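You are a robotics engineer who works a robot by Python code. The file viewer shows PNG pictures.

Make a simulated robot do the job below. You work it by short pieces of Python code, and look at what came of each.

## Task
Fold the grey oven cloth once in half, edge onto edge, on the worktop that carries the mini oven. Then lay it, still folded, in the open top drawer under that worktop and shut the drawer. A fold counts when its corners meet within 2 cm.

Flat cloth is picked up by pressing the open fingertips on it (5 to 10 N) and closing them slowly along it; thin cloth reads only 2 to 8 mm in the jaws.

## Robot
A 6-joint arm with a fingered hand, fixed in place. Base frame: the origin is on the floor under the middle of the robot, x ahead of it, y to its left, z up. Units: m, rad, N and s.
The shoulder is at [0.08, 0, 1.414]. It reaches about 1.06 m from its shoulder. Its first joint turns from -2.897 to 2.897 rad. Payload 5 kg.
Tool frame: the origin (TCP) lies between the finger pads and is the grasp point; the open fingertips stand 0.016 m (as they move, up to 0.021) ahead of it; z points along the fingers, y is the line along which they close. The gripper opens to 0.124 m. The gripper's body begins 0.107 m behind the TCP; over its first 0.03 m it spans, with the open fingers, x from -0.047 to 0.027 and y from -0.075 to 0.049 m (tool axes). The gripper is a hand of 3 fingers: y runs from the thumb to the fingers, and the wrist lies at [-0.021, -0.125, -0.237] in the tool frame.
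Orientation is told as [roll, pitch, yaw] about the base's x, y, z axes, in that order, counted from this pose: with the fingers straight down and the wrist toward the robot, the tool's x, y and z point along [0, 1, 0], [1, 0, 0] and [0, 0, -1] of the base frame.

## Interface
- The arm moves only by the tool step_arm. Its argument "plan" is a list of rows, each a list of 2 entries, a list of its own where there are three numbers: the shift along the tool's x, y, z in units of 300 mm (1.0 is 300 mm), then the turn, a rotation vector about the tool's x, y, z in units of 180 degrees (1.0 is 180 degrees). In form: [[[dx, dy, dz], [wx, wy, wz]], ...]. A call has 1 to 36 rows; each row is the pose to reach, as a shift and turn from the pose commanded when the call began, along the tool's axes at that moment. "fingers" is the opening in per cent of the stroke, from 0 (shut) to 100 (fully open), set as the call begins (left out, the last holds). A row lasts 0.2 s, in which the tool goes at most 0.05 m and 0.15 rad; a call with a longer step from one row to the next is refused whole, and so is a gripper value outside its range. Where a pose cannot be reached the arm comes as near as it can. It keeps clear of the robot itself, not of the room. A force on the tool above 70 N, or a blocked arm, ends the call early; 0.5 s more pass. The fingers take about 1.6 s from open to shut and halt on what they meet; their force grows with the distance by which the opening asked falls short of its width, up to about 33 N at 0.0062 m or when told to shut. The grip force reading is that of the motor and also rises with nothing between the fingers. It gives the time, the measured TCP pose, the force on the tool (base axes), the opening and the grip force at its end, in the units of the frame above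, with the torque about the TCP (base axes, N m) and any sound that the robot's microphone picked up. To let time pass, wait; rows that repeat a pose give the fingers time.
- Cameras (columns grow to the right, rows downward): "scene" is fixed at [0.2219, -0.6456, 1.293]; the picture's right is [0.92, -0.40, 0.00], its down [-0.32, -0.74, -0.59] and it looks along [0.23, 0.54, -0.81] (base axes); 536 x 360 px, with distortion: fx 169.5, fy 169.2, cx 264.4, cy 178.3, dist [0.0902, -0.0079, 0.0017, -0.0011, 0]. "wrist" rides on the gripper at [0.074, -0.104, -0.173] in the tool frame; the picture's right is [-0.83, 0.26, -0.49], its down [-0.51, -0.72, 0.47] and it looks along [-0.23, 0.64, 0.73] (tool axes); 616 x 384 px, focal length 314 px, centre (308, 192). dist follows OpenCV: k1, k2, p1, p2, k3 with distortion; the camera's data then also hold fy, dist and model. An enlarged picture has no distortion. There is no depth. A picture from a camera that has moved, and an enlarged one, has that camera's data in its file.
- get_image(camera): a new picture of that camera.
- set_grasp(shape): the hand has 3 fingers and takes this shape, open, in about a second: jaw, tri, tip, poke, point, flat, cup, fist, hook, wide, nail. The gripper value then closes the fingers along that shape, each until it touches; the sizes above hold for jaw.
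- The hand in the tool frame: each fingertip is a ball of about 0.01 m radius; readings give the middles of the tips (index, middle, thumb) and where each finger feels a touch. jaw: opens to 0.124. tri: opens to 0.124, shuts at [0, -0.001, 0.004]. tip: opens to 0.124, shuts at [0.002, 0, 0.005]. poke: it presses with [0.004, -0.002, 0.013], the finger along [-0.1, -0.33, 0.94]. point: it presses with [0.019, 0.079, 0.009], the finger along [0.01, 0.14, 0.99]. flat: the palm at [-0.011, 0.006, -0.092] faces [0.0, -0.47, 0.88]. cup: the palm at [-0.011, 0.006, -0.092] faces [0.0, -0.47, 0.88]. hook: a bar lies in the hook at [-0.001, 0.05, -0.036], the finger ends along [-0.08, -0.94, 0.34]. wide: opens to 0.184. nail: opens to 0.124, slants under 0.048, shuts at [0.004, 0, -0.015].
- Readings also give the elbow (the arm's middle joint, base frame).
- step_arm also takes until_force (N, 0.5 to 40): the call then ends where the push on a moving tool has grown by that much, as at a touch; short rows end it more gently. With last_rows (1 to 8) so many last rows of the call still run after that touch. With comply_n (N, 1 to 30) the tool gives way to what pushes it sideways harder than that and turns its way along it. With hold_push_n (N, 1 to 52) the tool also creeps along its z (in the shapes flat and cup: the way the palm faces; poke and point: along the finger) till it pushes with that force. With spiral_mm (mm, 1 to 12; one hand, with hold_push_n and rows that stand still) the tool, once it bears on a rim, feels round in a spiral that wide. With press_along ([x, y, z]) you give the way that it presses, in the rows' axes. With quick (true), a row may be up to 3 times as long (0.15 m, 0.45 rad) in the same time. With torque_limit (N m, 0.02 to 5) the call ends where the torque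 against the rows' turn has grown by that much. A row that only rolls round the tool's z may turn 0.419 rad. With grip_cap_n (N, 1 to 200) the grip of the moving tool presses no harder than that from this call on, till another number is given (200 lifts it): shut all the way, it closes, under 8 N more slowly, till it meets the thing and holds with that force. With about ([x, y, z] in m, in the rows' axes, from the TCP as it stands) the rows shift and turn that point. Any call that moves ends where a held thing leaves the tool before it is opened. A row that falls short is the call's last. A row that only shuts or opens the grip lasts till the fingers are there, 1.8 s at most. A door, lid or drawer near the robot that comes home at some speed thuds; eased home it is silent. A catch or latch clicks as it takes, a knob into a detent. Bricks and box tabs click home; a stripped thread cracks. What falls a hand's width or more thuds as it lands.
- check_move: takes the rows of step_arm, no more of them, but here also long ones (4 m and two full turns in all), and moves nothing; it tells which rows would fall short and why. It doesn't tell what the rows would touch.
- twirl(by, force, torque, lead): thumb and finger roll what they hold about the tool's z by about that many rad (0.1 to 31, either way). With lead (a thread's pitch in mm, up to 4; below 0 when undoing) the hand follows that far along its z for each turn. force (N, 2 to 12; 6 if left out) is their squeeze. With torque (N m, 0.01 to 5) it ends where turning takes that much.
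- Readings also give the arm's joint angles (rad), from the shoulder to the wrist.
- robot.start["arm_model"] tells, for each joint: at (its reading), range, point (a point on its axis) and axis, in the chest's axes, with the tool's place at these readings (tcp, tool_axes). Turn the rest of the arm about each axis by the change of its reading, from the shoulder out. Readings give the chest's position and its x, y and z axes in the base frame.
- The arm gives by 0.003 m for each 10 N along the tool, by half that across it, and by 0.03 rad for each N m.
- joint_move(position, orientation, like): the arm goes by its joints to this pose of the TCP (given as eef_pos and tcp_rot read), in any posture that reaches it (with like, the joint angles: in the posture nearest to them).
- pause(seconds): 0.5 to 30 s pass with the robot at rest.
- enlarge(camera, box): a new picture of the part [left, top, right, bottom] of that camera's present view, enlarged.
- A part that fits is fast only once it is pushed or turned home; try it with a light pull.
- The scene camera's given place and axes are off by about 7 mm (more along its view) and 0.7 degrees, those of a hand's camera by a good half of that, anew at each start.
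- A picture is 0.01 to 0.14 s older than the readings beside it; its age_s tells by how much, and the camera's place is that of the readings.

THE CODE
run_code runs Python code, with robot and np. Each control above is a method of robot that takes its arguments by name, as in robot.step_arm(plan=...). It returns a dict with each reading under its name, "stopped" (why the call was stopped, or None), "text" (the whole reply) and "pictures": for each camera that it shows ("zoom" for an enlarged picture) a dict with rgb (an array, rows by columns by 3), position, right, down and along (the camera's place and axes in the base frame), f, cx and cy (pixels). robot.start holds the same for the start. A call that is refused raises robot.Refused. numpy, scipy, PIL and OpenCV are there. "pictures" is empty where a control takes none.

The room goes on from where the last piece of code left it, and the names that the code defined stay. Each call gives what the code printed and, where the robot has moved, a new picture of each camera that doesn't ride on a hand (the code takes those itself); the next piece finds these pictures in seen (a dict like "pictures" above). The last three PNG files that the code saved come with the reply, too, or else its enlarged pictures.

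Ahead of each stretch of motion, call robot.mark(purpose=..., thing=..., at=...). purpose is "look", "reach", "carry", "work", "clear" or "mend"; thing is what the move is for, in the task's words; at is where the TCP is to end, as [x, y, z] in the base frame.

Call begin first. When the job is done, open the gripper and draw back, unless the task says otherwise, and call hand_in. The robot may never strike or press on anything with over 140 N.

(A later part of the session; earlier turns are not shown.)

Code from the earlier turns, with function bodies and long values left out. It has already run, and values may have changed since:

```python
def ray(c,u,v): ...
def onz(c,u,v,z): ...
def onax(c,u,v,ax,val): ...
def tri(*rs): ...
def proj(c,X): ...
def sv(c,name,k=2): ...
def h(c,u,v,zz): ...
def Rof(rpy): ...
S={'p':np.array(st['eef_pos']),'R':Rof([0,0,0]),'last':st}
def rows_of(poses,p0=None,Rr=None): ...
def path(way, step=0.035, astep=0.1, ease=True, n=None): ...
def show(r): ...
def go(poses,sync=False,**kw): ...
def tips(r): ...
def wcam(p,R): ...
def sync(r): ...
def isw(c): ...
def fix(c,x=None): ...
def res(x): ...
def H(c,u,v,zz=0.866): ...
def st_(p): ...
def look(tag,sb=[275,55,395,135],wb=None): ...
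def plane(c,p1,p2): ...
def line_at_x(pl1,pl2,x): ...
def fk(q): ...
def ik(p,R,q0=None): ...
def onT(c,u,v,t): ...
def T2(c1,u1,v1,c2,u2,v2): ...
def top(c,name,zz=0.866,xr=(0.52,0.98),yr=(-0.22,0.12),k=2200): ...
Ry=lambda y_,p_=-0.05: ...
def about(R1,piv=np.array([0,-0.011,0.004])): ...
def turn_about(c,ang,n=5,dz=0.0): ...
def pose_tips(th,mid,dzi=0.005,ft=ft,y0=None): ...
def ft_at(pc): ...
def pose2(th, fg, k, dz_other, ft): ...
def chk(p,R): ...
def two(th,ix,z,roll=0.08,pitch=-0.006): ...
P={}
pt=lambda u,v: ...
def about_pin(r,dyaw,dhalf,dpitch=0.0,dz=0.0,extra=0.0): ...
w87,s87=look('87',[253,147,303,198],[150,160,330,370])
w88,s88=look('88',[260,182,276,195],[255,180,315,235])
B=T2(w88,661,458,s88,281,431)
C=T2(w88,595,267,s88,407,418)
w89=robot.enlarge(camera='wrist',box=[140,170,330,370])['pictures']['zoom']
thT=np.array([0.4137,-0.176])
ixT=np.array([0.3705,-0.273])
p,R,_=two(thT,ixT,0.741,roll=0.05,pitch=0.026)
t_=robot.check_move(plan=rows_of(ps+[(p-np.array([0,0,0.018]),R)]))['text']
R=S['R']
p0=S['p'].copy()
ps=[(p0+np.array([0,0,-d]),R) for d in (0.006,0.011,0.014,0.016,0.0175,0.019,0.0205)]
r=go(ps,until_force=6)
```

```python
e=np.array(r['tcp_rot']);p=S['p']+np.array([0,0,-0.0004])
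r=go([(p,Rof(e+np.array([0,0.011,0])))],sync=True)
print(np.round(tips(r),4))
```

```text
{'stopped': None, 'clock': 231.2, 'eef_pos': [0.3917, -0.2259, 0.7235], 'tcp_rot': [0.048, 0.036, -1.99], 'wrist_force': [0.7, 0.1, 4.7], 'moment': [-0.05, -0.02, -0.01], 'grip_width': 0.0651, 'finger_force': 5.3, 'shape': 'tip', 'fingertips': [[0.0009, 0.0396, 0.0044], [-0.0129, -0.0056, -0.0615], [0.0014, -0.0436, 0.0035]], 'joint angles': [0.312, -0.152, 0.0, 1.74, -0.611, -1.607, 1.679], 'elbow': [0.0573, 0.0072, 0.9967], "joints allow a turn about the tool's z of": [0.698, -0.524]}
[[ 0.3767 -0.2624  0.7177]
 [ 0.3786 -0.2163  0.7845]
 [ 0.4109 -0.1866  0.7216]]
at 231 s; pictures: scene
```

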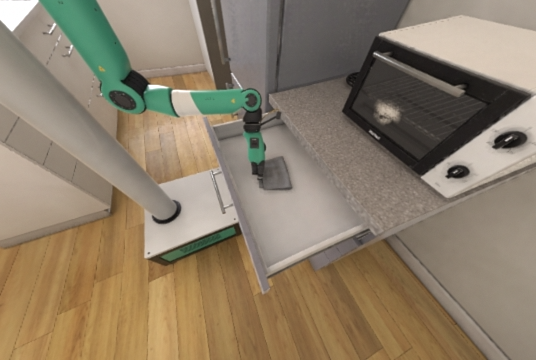

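```python
pin=np.array([0.3707,-0.273]);dr0=np.array([0.4141,-0.1756]);dr1=dr0+np.array([0.0002,0.0142]);z0=S['p'][2]
ps=[]
for u,pt_,dz in ((0.0,0.037,-0.0003),(0.5,0.032,-0.0004),(1,0.030,-0.0004),(1,0.030,-0.0004)):
    p,R,pc=two(dr0+(dr1-dr0)*u,pin,z0+dz,roll=0.048,pitch=pt_)
    p[:2]-=(R@np.array([0.0002,-0.001,0.0046]))[:2]
    ps.append((p,R))
print(ps[0][0]-S['p'],ps[2][0],pc)
ps+=[(ps[-1][0]+np.array([0,0,0.02]),ps[-1][1]),(np.array([0.388,-0.212,0.78]),Rof([0.04,0.015,-1.89])),(np.array([0.384,-0.207,0.822]),Rof([0.02,0.0,-1.81])),(np.array([0.378,-0.2,0.868]),Rof([0.0,0,-1.72]))]
t_=robot.check_move(plan=rows_of(ps))['text'];print(t_)
assert t_.startswith('every')
robot.mark(purpose='mend',thing='grey oven cloth',at=ps[-1][0].tolist())
r=go(ps,fingers=80,hold_push_n=5)
print(np.round(tips(r),4))
w91,s91=look('91',[253,147,303,198],[150,160,330,370])
```

```text
[-0.0002  0.0007 -0.0003] [ 0.3917 -0.2181  0.7231] 82.35891114264636
every row is in reach
fingertips at the last pose, as now bent (base frame): [[0.373, -0.235, 0.862], [0.365, -0.193, 0.933], [0.385, -0.16, 0.864]]
{'stopped': None, 'clock': 233.7, 'eef_pos': [0.3767, -0.1995, 0.8662], 'tcp_rot': [0.002, 0.004, -1.727], 'wrist_force': [-0.4, -0.1, -0.2], 'moment': [-0.02, 0.01, 0.02], 'grip_width': 0.1006, 'finger_force': 0.1, 'shape': 'tip', 'fingertips': [[-0.0002, 0.0592, 0.0054], [-0.0126, -0.0046, -0.057], [-0.0004, -0.0609, 0.0039]], 'joint angles': [0.244, -0.218, 0.0, 2.182, -0.665, -1.829, 1.262], 'elbow': [0.0326, 0.0129, 0.9988], "joints allow a turn about the tool's z of": [0.175, -0.175]}
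[[ 0.3673 -0.2579  0.8606]
 [ 0.3648 -0.1932  0.9232]
 [ 0.3858 -0.1393  0.8625]]
at 234 s; pictures: scene, w91.png, s91.png
```

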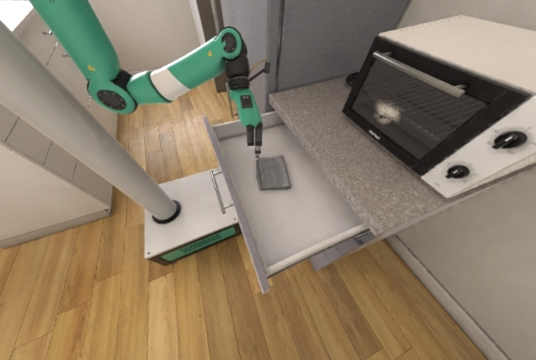

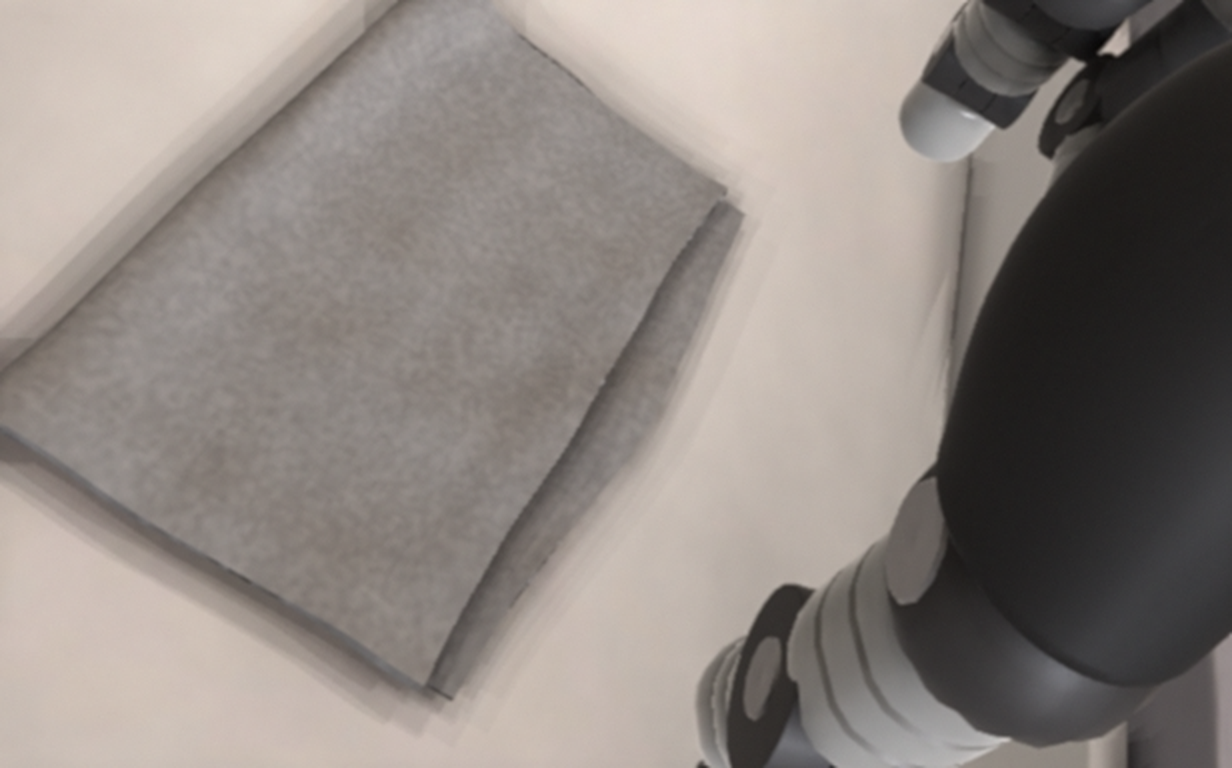

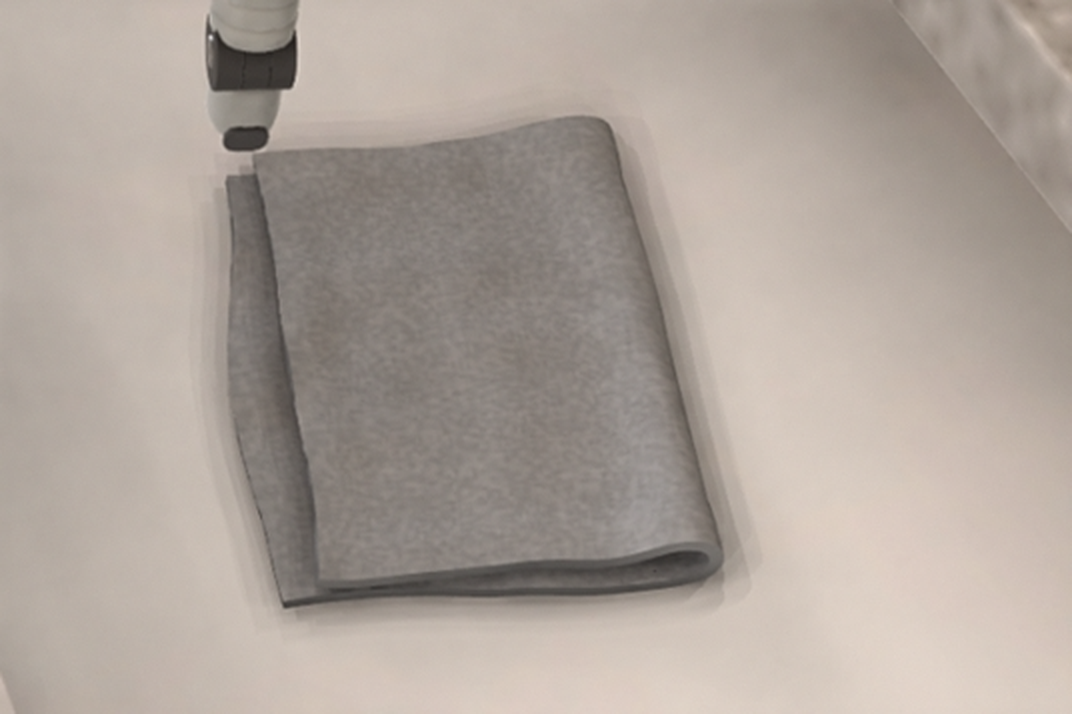

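```python
for nm,(a,b,c,d) in dict(B=(746,214,283,603),C=(727,188,321,580),A=(453,697,226,176),D=(428,683,253,154)).items():
    P[nm],e=T2(w91,a,b,s91,c,d);print(nm,np.round(P[nm],4),e)
print('right',P['C']-P['B'],np.linalg.norm(P['C']-P['B']),'left',P['D']-P['A'],np.linalg.norm(P['D']-P['A']))
s92=robot.enlarge(camera='scene',box=[170,90,400,310])['pictures']['zoom'];sv(s92,'s92.png')
s93=robot.enlarge(camera='scene',box=[290,205,390,285])['pictures']['zoom'];sv(s93,'s93.png')
w92=robot.get_image(camera='wrist')['pictures']['wrist'];sv(w92,'w92.png')
```

```text
B [ 0.357  -0.3104  0.7067] 0.0034
C [ 0.3684 -0.312   0.715 ] 0.0033
A [ 0.4025 -0.1483  0.7078] 0.0042
D [ 0.4113 -0.1493  0.7161] 0.0035
right [ 0.0114 -0.0016  0.0083] 0.014174385120903885 left [ 0.0089 -0.001   0.0083] 0.012229060853574662
at 234 s; pictures: s92.png, s93.png, w92.png
```

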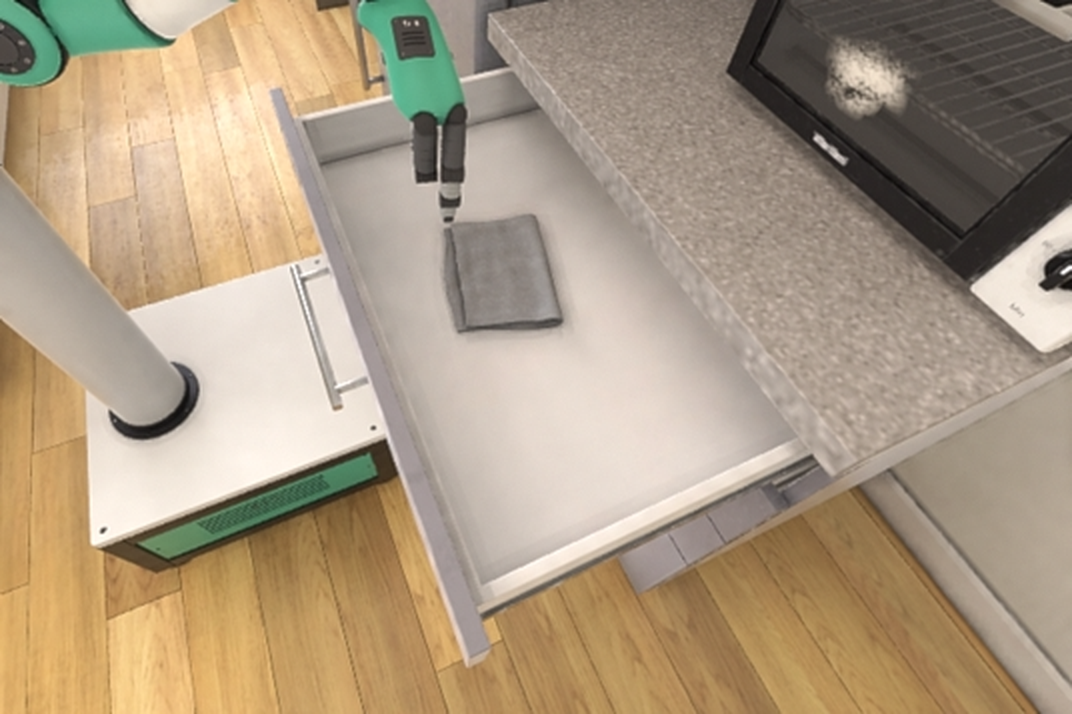

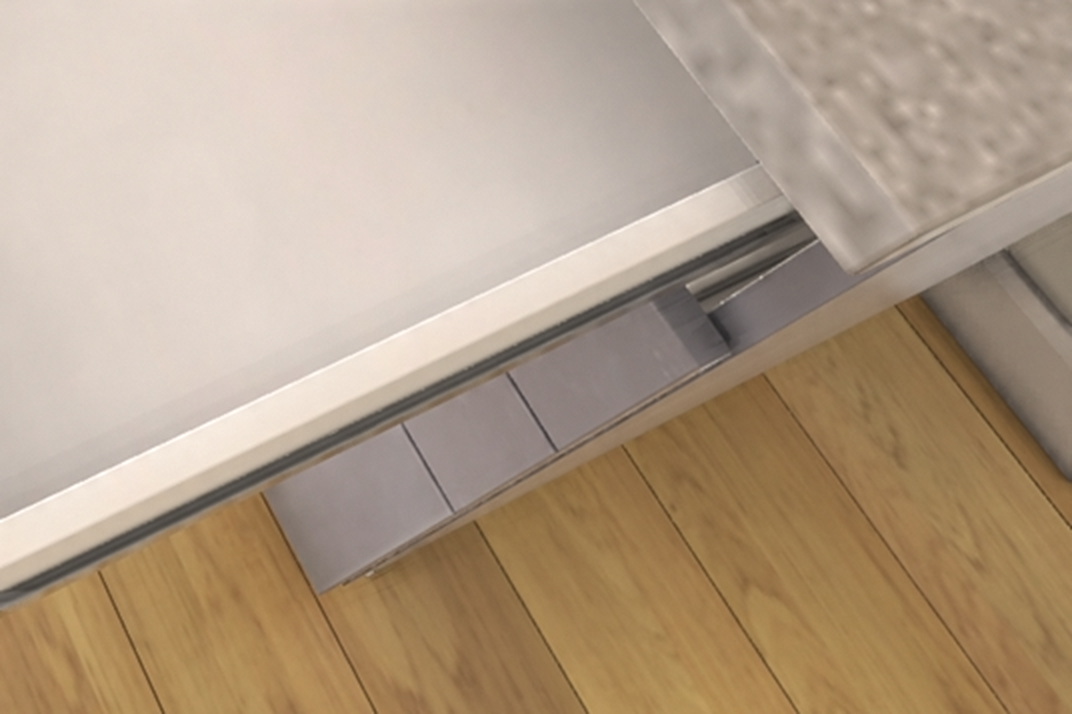

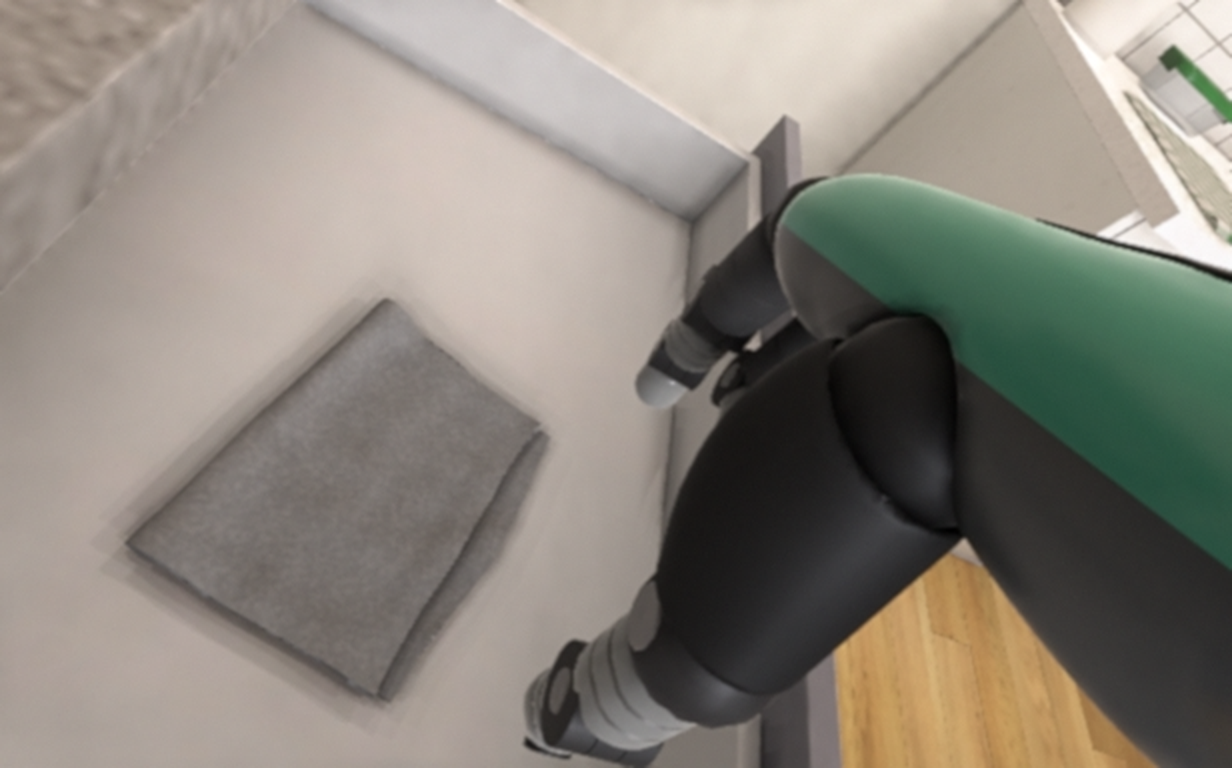

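```python
for nm,(u,v) in dict(h1=(296,266),h2=(337,406)).items(): print(nm,np.round(H(s92,u,v,0.748),4))
print('col',np.round(H(s92,150,403,0.25),3),np.round(H(s92,150,403,0.15),3))
print('2nd front',[np.round(H(s93,700,368,z),3) for z in (0.64,0.66,0.68)])
p0,R0_=S['p'].copy(),S['R'].copy()
for y in (-0.268,-0.31):
  for roll in (0.15,0.3):
    R=Rof([roll,0,-np.pi/2])
    way=[(np.array([0.30,(y-0.2)/2-0.02,0.865]),Rof([roll/2,0,-1.64])),(np.array([0.2,y,0.855]),R),(np.array([0.155,y,0.83]),R),(np.array([0.155,y,0.735]),R)]+[(np.array([x,y,0.735]),R) for x in np.arange(0.2,0.56,0.04)]
    print(y,roll,robot.check_move(plan=rows_of(way))['text'][:420])
    q=None
    for p,R in way[2::2]:
        q,e=ik(p,R,q);print('   ',p.round(2),q.round(2),round(e,4),fk(q)[2][3].round(3))
```

```text
h1 [ 0.1963 -0.1682  0.748 ]
h2 [ 0.1944 -0.3694  0.748 ]
col [-0.173  0.035  0.25 ] [-0.21  0.1   0.15]
2nd front [array([ 0.612, -0.63 ,  0.64 ]), array([ 0.6  , -0.631,  0.66 ]), array([ 0.588, -0.632,  0.68 ])]
-0.268 0.15 would fall short: row 1, 2, 3, 4, 5, 6, 7, 8, 9, 10 (row 1: the arm would meet the robot's body; short by 0.059 m and 0.07 rad; another posture of the arm reaches the last pose)
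fingertips at the last pose, as now bent (base frame): [[0.522, -0.327, 0.73], [0.5, -0.264, 0.788], [0.521, -0.207, 0.731]]
    [ 0.16 -0.27  0.83] [ 1.44 -0.67  0.    2.34  0.05 -1.01  0.17] 0.0 [0.05  0.224 1.064]
    [ 0.2  -0.27  0.74] [ 1.15 -0.61  0.    2.06 -0.19 -0.81  0.56] 0.0 [-0.004  0.186  1.05 ]
    [ 0.28 -0.27  0.74] [ 0.78 -0.5   0.    2.   -0.43 -0.98  0.99] 0.0 [-0.036  0.113  1.03 ]
    [ 0.36 -0.27  0.74] [ 0.57 -0.34  0.    1.91 -0.51 -1.13  1.18] 0.0 [-0.007  0.054  1.01 ]
    [ 0.44 -0.27  0.74] [ 0.44 -0.17  0.    1.77 -0.55 -1.22  1.28] 0.0 [0.049 0.013 0.998]
    [ 0.52 -0.27  0.74] [ 0.36  0.    0.    1.59 -0.58 -1.26  1.35] 0.0 [ 0.118 -0.015  0.999]
-0.268 0.3 would fall short: row 1, 2, 3, 4, 5, 6, 7, 8, 9, 10, 11 (row 1: the arm would meet the robot's body; short by 0.066 m and 0.122 rad; another posture of the arm reaches the last pose)
fingertips at the last pose, as now bent (base frame): [[0.522, -0.327, 0.73], [0.492, -0.264, 0.785], [0.522, -0.207, 0.731]]
    [ 0.16 -0.27  0.83] [ 1.68 -0.67  0.    2.31  0.36 -1.03 -0.09] 0.0 [0.103 0.225 1.064]
    [ 0.2  -0.27  0.74] [ 1.36 -0.63  0.    2.03  0.16 -0.72  0.22] 0.0 [0.036 0.206 1.054]
    [ 0.28 -0.27  0.74] [ 0.91 -0.54  0.    2.   -0.26 -0.79  0.88] 0.0 [-0.031  0.142  1.038]
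    [ 0.36 -0.27  0.74] [ 0.64 -0.41  0.    1.92 -0.44 -0.94  1.19] 0.0 [-0.023  0.076  1.017]
    [ 0.44 -0.27  0.74] [ 0.49 -0.24  0.    1.8  -0.51 -1.04  1.33] 0.0 [0.025 0.028 1.001]
    [ 0.52 -0.27  0.74] [ 0.39 -0.07  0.    1.64 -0.55 -1.11  1.42] 0.0 [ 0.089 -0.005  0.997]
-0.31 0.15 would fall short: row 1, 2, 3, 4, 5, 6, 7, 8, 9 (row 1: the arm would meet the robot's body; short by 0.063 m and 0.07 rad; another posture of the arm reaches the last pose)
fingertips at the last pose, as now bent (base frame): [[0.522, -0.369, 0.73], [0.5, -0.306, 0.788], [0.521, -0.249, 0.731]]
    [ 0.16 -0.31  0.83] [ 1.47 -0.55  0.    2.29  0.06 -1.08  0.14] 0.0 [0.061 0.182 1.04 ]
    [ 0.2  -0.31  0.74] [ 1.24 -0.51  0.    2.01 -0.11 -0.85  0.43] 0.0 [0.024 0.159 1.033]
    [ 0.28 -0.31  0.74] [ 0.91 -0.42  0.    1.96 -0.34 -0.96  0.83] 0.0 [-0.002  0.104  1.018]
    [ 0.36 -0.31  0.74] [ 0.69 -0.28  0.    1.86 -0.46 -1.08  1.05] 0.0 [0.019 0.049 1.004]
    [ 0.44 -0.31  0.74] [ 0.55 -0.13  0.    1.72 -0.51 -1.17  1.18] 0.0 [0.068 0.006 0.997]
    [ 0.52 -0.31  0.74] [ 0.45  0.04  0.    1.54 -0.55 -1.21  1.27] 0.0 [ 0.131 -0.026  1.001]
-0.31 0.3 would fall short: row 1, 2, 3, 4, 5, 6, 7, 8, 9, 10 (row 1: the arm would meet the robot's body; short by 0.072 m and 0.105 rad; another posture of the arm reaches the last pose)
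fingertips at the last pose, as now bent (base frame): [[0.523, -0.369, 0.73], [0.492, -0.306, 0.785], [0.522, -0.249, 0.731]]
    [ 0.16 -0.31  0.83] [ 1.65 -0.56  0.    2.26  0.33 -1.08 -0.04] 0.0 [0.095 0.184 1.04 ]
    [ 0.2  -0.31  0.74] [ 1.41 -0.53  0.    1.99  0.2  -0.78  0.17] 0.0 [0.051 0.172 1.035]
    [ 0.28 -0.31  0.74] [ 1.03 -0.46  0.    1.95 -0.15 -0.8   0.7 ] 0.0 [0.003 0.127 1.024]
    [ 0.36 -0.31  0.74] [ 0.77 -0.34  0.    1.87 -0.35 -0.91  1.03] 0.0 [0.007 0.07  1.009]
    [ 0.44 -0.31  0.74] [ 0.6  -0.19  0.    1.75 -0.45 -1.    1.21] 0.0 [0.046 0.022 0.999]
    [ 0.52 -0.31  0.74] [ 0.48 -0.03  0.    1.59 -0.51 -1.05  1.33] 0.0 [ 0.104 -0.014  0.998]
at 234 s; pictures: scene
```

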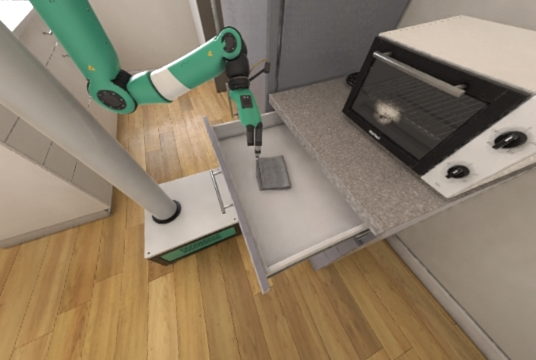

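```python
for y,roll,yaw in ((-0.395,0.12,-1.57),(-0.385,0.12,-1.5),(-0.37,0.12,-1.45)):
    R=Rof([roll,0,yaw])
    way=[(np.array([0.335,-0.315,0.868]),Rof([roll/3,0,-1.66])),(np.array([0.24,y+0.005,0.862]),Rof([roll,0,yaw-0.02])),(np.array([0.165,y,0.825]),R),(np.array([0.158,y,0.737]),R)]
    ps=path(way,step=0.04)
    push=[(np.array([x,y,0.737]),R) for x in np.arange(0.2,0.56,0.025)]
    print(y,roll,len(ps),robot.check_move(plan=rows_of(ps+push))['text'][:300])
    q=None;L=[]
    for p,R_ in ps+push:
        q,e=ik(p,R_,q);L.append(fk(q)[2][3])
    L=np.array(L);i=np.argmin(np.hypot(L[:,0]+0.15,L[:,1]));print('  elbow nearest',i,L[i].round(3))
```

```text
-0.395 0.12 12 every row is in reach
fingertips at the last pose, as now bent (base frame): [[0.552, -0.454, 0.732], [0.532, -0.391, 0.791], [0.551, -0.334, 0.733]]
  elbow nearest 0 [0.028 0.016 1.   ]
-0.385 0.12 12 every row is in reach
fingertips at the last pose, as now bent (base frame): [[0.556, -0.443, 0.732], [0.532, -0.382, 0.791], [0.547, -0.324, 0.733]]
  elbow nearest 0 [0.029 0.016 1.   ]
-0.37 0.12 12 every row is in reach
fingertips at the last pose, as now bent (base frame): [[0.559, -0.428, 0.732], [0.531, -0.368, 0.791], [0.544, -0.309, 0.733]]
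  elbow nearest 0 [0.03  0.016 1.   ]
at 234 s; pictures: scene
```

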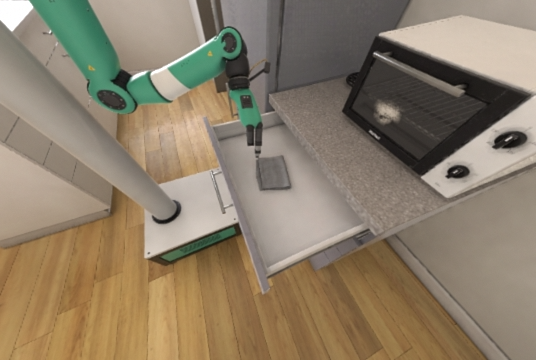

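```python
y=-0.388;R=Rof([0.12,0,-1.57])
way=[(np.array([0.335,-0.315,0.870]),Rof([0.04,0,-1.66])),(np.array([0.235,y+0.005,0.866]),Rof([0.11,0,-1.59])),(np.array([0.162,y,0.825]),R),(np.array([0.162,y,0.738]),R)]
ps=path(way,step=0.036)
print(np.round([p for p,_ in ps],3))
t_=robot.check_move(plan=rows_of(ps))['text'];print(t_);assert t_.startswith('every')
assert all(p[2]>0.848 for p,_ in ps if 0.205<p[0]<0.29)
robot.mark(purpose='reach',thing='top drawer',at=ps[-1][0].tolist())
r=go(ps)
print(np.round(tips(r),4))
w94,s94=look('94',[170,130,310,260])
```

```text
[[ 0.372 -0.218  0.867]
 [ 0.367 -0.241  0.867]
 [ 0.358 -0.268  0.868]
 [ 0.346 -0.296  0.869]
 [ 0.328 -0.324  0.871]
 [ 0.303 -0.35   0.872]
 [ 0.271 -0.37   0.871]
 [ 0.234 -0.383  0.866]
 [ 0.198 -0.388  0.854]
 [ 0.169 -0.388  0.835]
 [ 0.156 -0.388  0.81 ]
 [ 0.155 -0.388  0.783]
 [ 0.158 -0.388  0.759]
 [ 0.162 -0.388  0.738]]
every row is in reach
fingertips at the last pose, as now bent (base frame): [[0.164, -0.448, 0.734], [0.144, -0.385, 0.793], [0.164, -0.328, 0.735]]
{'stopped': None, 'clock': 236.9, 'eef_pos': [0.1647, -0.3879, 0.7399], 'tcp_rot': [0.118, 0.0, -1.565], 'wrist_force': [-0.2, -0.2, 0.8], 'moment': [0.03, -0.02, 0.01], 'grip_width': 0.1007, 'finger_force': 0.0, 'shape': 'tip', 'fingertips': [[-0.0002, 0.0592, 0.0054], [-0.0126, -0.0046, -0.057], [-0.0004, -0.0609, 0.0039]], 'joint angles': [1.436, -0.344, 0.0, 1.922, 0.021, -0.925, 0.161], 'elbow': [0.0642, 0.1027, 1.0111], "joints allow a turn about the tool's z of": [1.745, -2.269]}
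[[ 0.1655 -0.4471  0.7345]
 [ 0.1455 -0.3834  0.795 ]
 [ 0.1644 -0.327   0.736 ]]
at 237 s; pictures: scene, w94.png, s94.png
```

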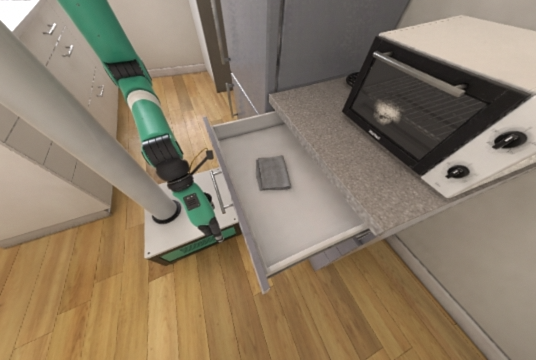

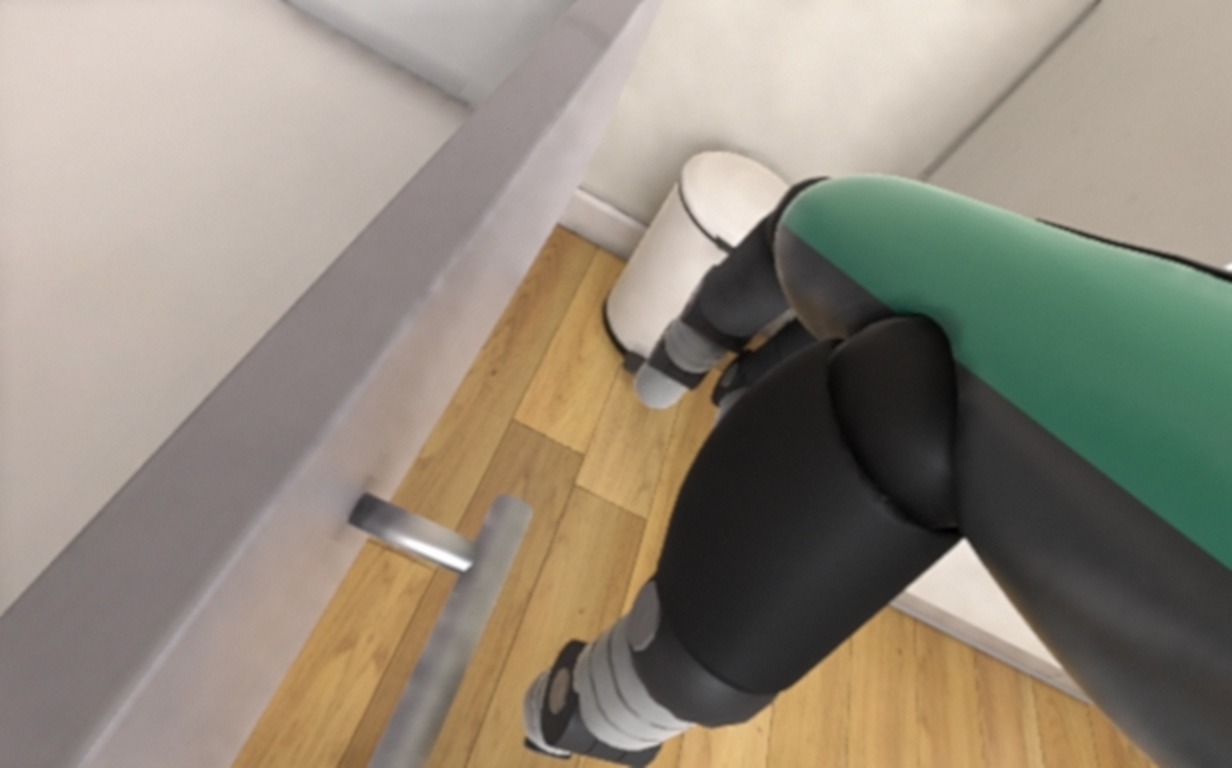

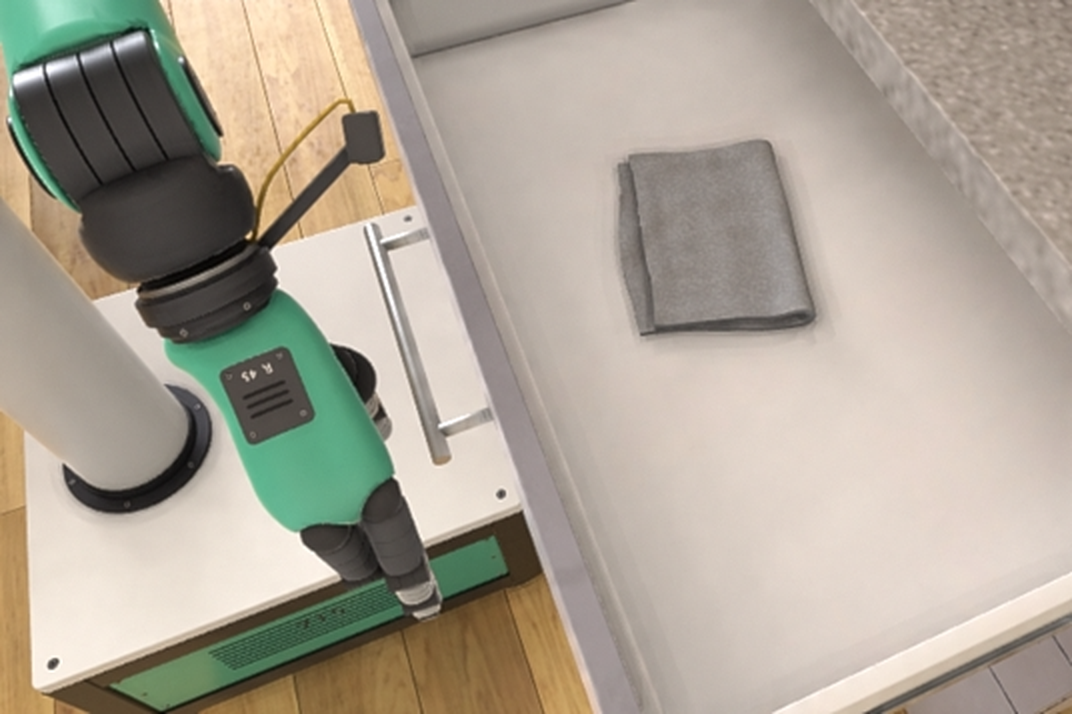

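```python
print('bar end',T2(w94,514,508,s94,442,458))
print('post root',T2(w94,357,510,s94,490,414))
```

```text
bar end (array([ 0.199 , -0.368 ,  0.7432]), 0.0043)
post root (array([ 0.2366, -0.3487,  0.7431]), 0.0048)
at 237 s; pictures: none, as the robot has not moved
```

```python
R=S['R'];y=S['p'][1]
steps=[0.008,0.008,0.007,0.008,0.012,0.017,0.022]+[0.026]*7+[0.023,0.019,0.014,0.009]
xs=S['p'][0]+np.cumsum(steps);print(xs[-1])
ps=[(np.array([x,y,max(0.733,0.738-0.003*(i+1))]),R) for i,x in enumerate(xs)]
t_=robot.check_move(plan=rows_of(ps))['text'];print(t_);assert t_.startswith('every')
robot.mark(purpose='work',thing='top drawer',at=[0.535,float(y),0.733])
r=go(ps)
print(np.round(tips(r),4))
w95,s95=look('95',[230,110,410,280])
```

```text
0.491
every row is in reach
fingertips at the last pose, as now bent (base frame): [[0.493, -0.447, 0.728], [0.473, -0.384, 0.787], [0.492, -0.327, 0.729]]
{'stopped': None, 'clock': 241.0, 'eef_pos': [0.4915, -0.3873, 0.7332], 'tcp_rot': [0.119, 0.0, -1.559], 'wrist_force': [-3.8, -1.6, -1.3], 'moment': [-0.08, -0.02, 0.19], 'grip_width': 0.0962, 'finger_force': 0.1, 'shape': 'tip', 'fingertips': [[-0.0002, 0.0592, 0.0054], [-0.0126, -0.0046, -0.057], [0.0009, -0.0607, 0.0033]], 'touch': [None, None, [0.0104, -0.0607, -0.0105]], 'joint angles': [0.63, 0.096, 0.0, 1.477, -0.494, -1.122, 1.082], 'elbow': [0.1454, -0.0477, 1.0049], "joints allow a turn about the tool's z of": [1.92, -2.967]}
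[[ 0.4926 -0.4465  0.7278]
 [ 0.4722 -0.3829  0.7883]
 [ 0.4921 -0.3266  0.73  ]]
at 241 s; pictures: scene, w95.png, s95.png
```

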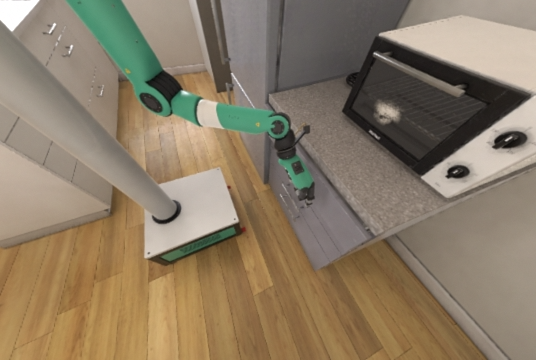

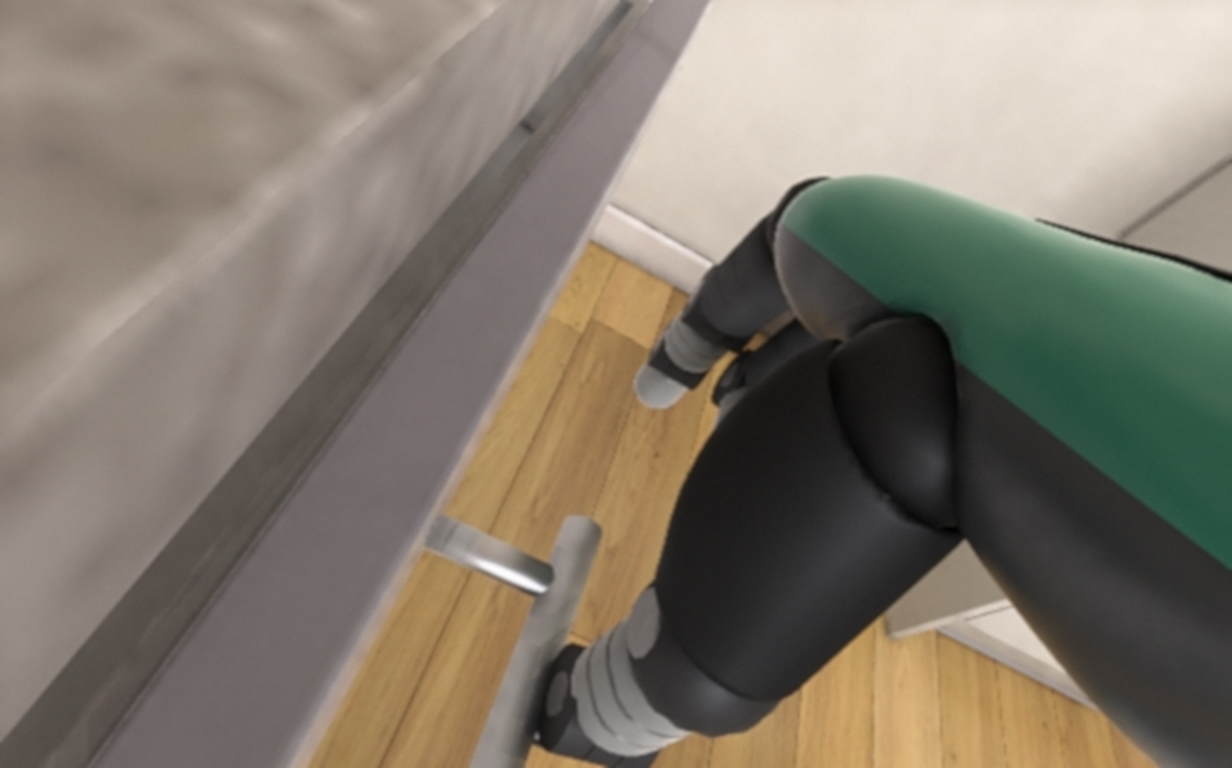

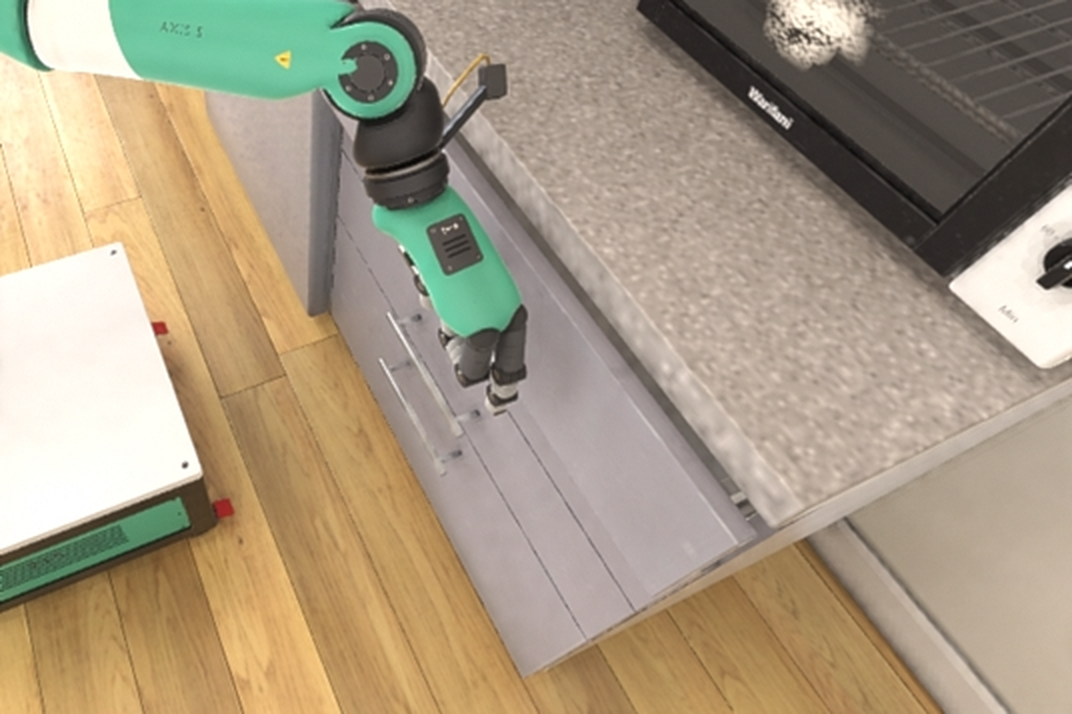

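```python
x0=S['p'][0];y=S['p'][1]
ps=[(np.array([x0+0.005*(i+1),y,0.733]),Rof([min(0.22,0.12+0.02*(i+1)),0,-1.57])) for i in range(13)]
t_=robot.check_move(plan=rows_of(ps))['text'];print(t_);assert t_.startswith('every')
r=go(ps,until_force=9)
print(np.round(tips(r),4))
w96,s96=look('96',[290,170,400,280])
```

```text
every row is in reach
fingertips at the last pose, as now bent (base frame): [[0.558, -0.447, 0.728], [0.532, -0.384, 0.785], [0.559, -0.328, 0.73]]
{'stopped': "stopped in row 13: the force on the tool changed by as much as was asked; the commanded pose now lies on the row's line, as far along as the tool got", 'clock': 244.4, 'eef_pos': [0.5516, -0.3876, 0.7323], 'tcp_rot': [0.211, 0.008, -1.549], 'wrist_force': [-10.0, 0.3, 1.2], 'moment': [0.06, -0.14, 0.55], 'grip_width': 0.1002, 'finger_force': 0.0, 'shape': 'tip', 'fingertips': [[-0.0002, 0.0592, 0.0054], [-0.0126, -0.0046, -0.057], [-0.0022, -0.0607, 0.003]], 'touch': [None, None, [0.0066, -0.0604, -0.0084]], 'joint angles': [0.588, 0.178, 0.0, 1.361, -0.469, -1.044, 1.168], 'elbow': [0.176, -0.063, 1.0129], "joints allow a turn about the tool's z of": [1.571, -2.618], 'heard': 'click', 'stopped in row 13': "the force on the tool changed by as much as was asked; the commanded pose now lies on the row's line, as far along as the tool got"}
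[[ 0.5538 -0.4467  0.7265]
 [ 0.5273 -0.384   0.7854]
 [ 0.5488 -0.3269  0.7294]]
at 244 s; pictures: scene, w96.png, s96.png
```

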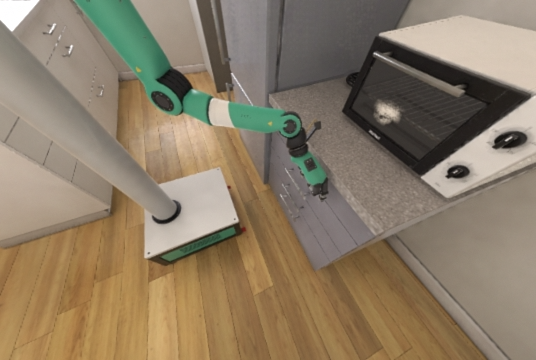

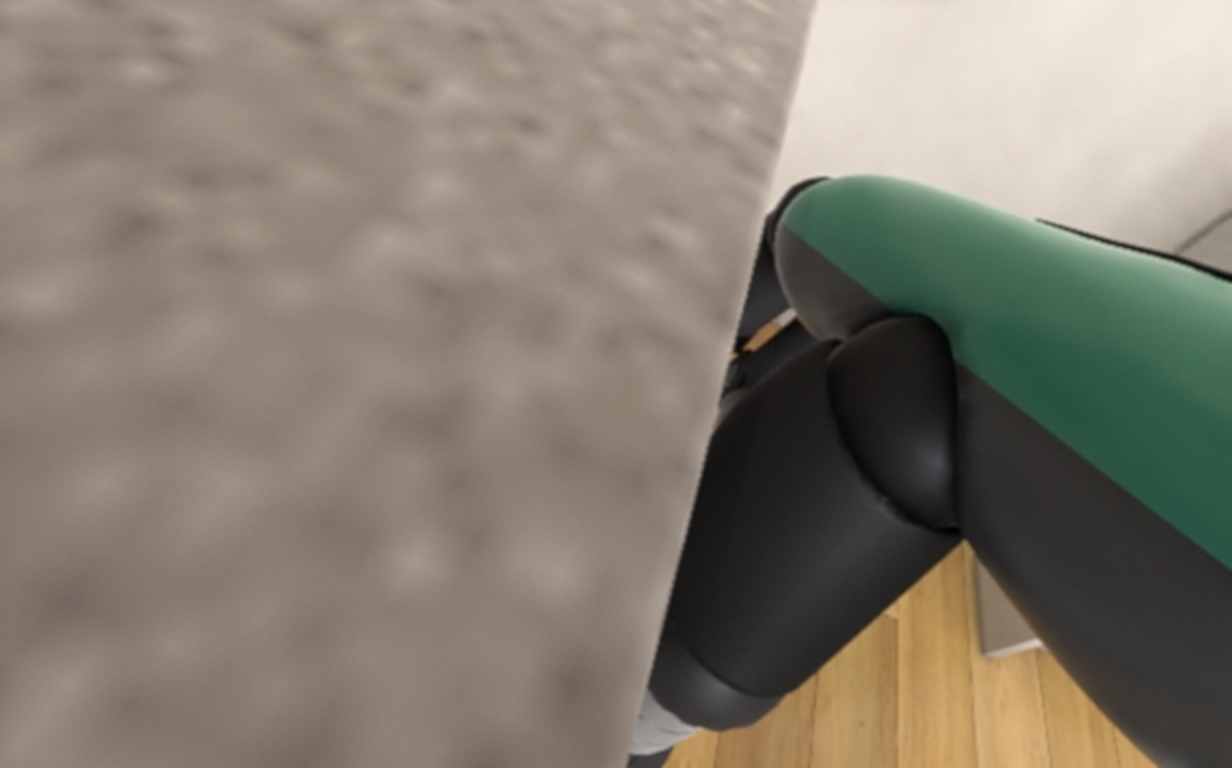

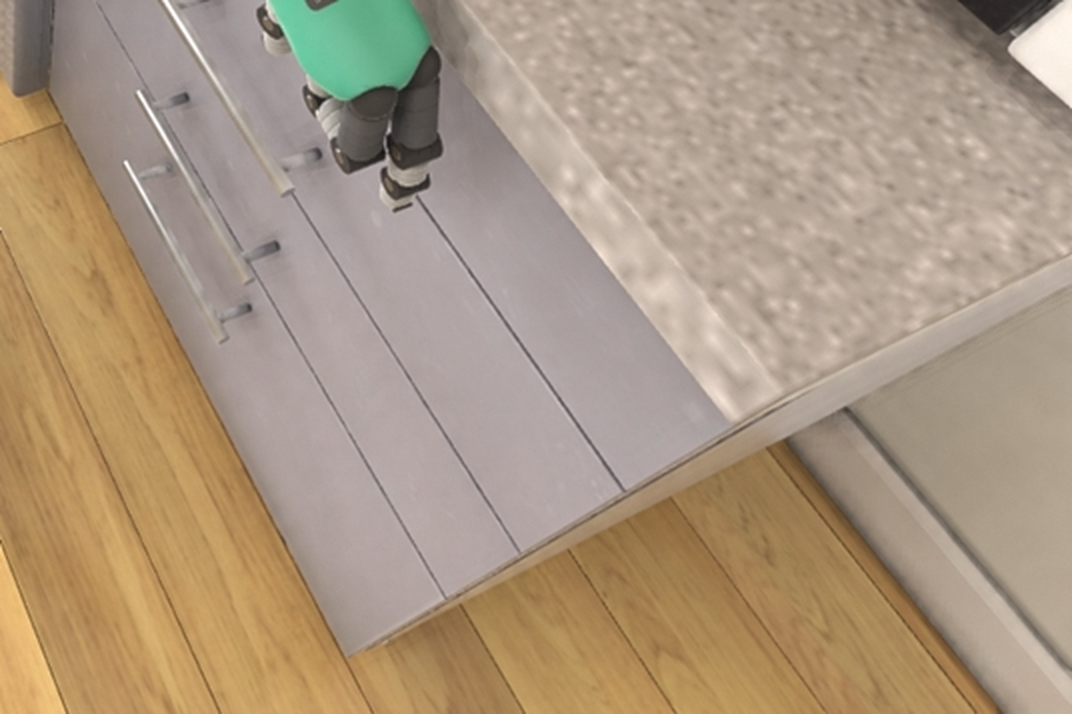

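```python
p0=S['p'].copy()
ps=path([(p0+np.array([-0.06,0,0.008]),Rof([0.19,0,-1.56])),(np.array([0.40,-0.39,0.82]),Rof([0.1,0,-1.56]))])
t_=robot.check_move(plan=rows_of(ps))['text'];print(t_);assert t_.startswith('every')
robot.mark(purpose='clear',thing='top drawer',at=ps[-1][0].tolist())
r=go(ps,fingers=100)
w97,s97=look('97',[320,195,400,275])
s98=robot.enlarge(camera='scene',box=[240,10,536,280])['pictures']['zoom'];sv(s98,'s98.png')
```

```text
every row is in reach
fingertips at the last pose, as now bent (base frame): [[0.403, -0.445, 0.815], [0.384, -0.382, 0.874], [0.4, -0.325, 0.816]]
{'stopped': None, 'clock': 246.1, 'eef_pos': [0.4035, -0.3863, 0.819], 'tcp_rot': [0.11, -0.01, -1.575], 'wrist_force': [-0.2, 0.5, -0.8], 'moment': [0.0, 0.02, 0.0], 'grip_width': 0.1148, 'finger_force': 0.2, 'shape': 'tip', 'fingertips': [[-0.0001, 0.0693, 0.0043], [-0.0126, -0.0046, -0.057], [-0.0007, -0.0722, 0.0029]], 'joint angles': [0.754, -0.068, 0.0, 1.894, -0.412, -1.302, 0.86], 'elbow': [0.0869, -0.0077, 0.9982], "joints allow a turn about the tool's z of": [1.222, -2.618]}
at 248 s; pictures: scene, w97.png, s97.png, s98.png
```

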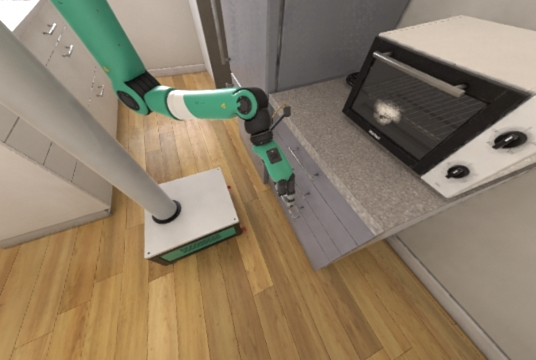

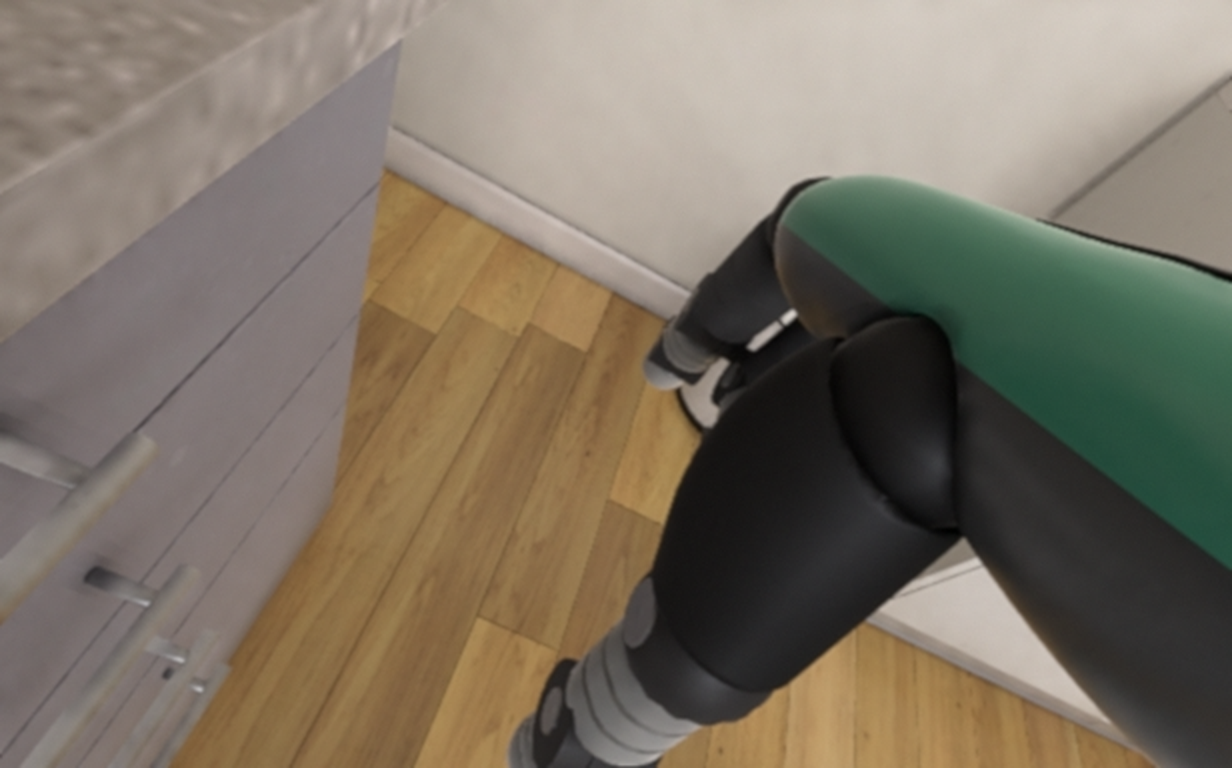

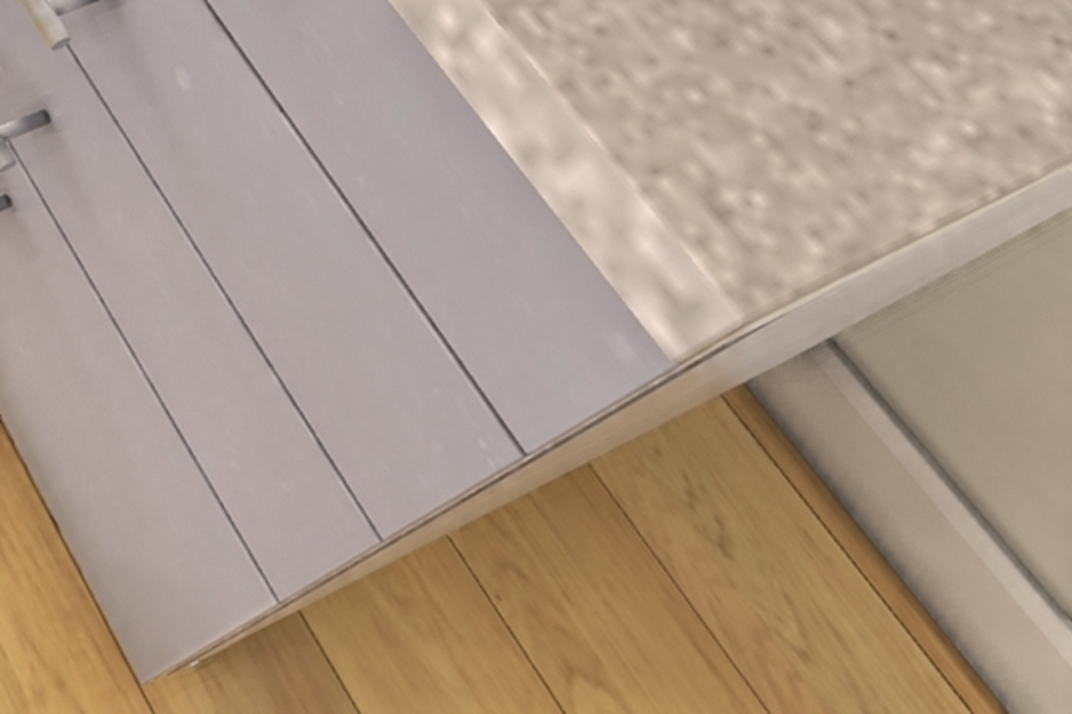

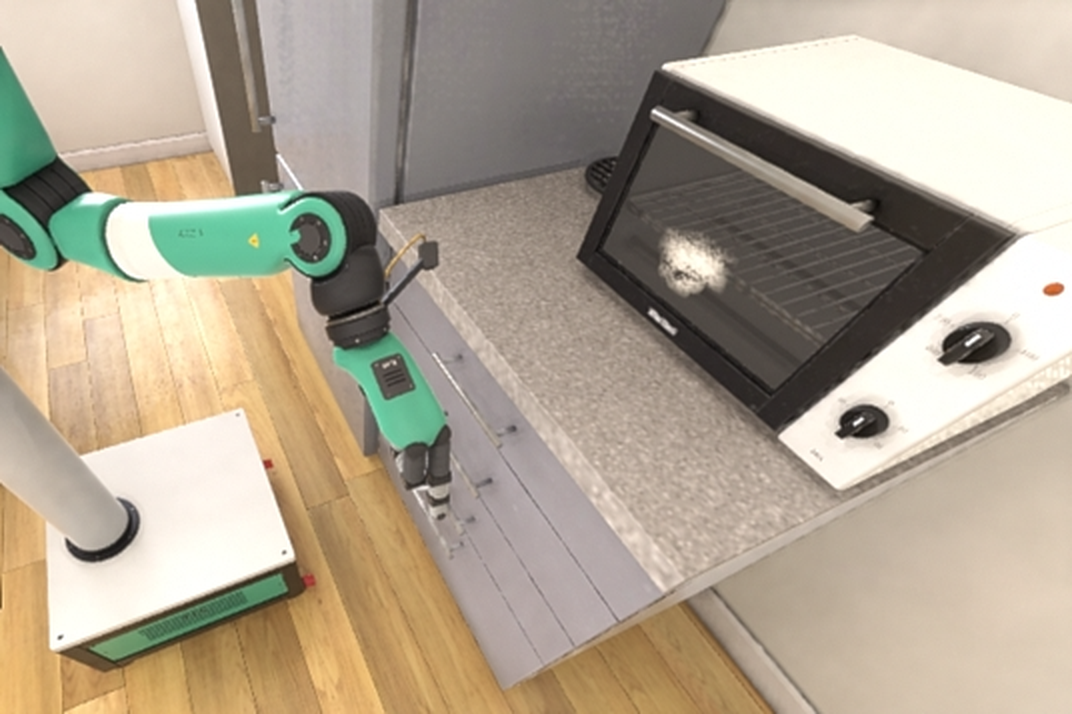

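Request:
hand_in()

```text
Handed in.
```

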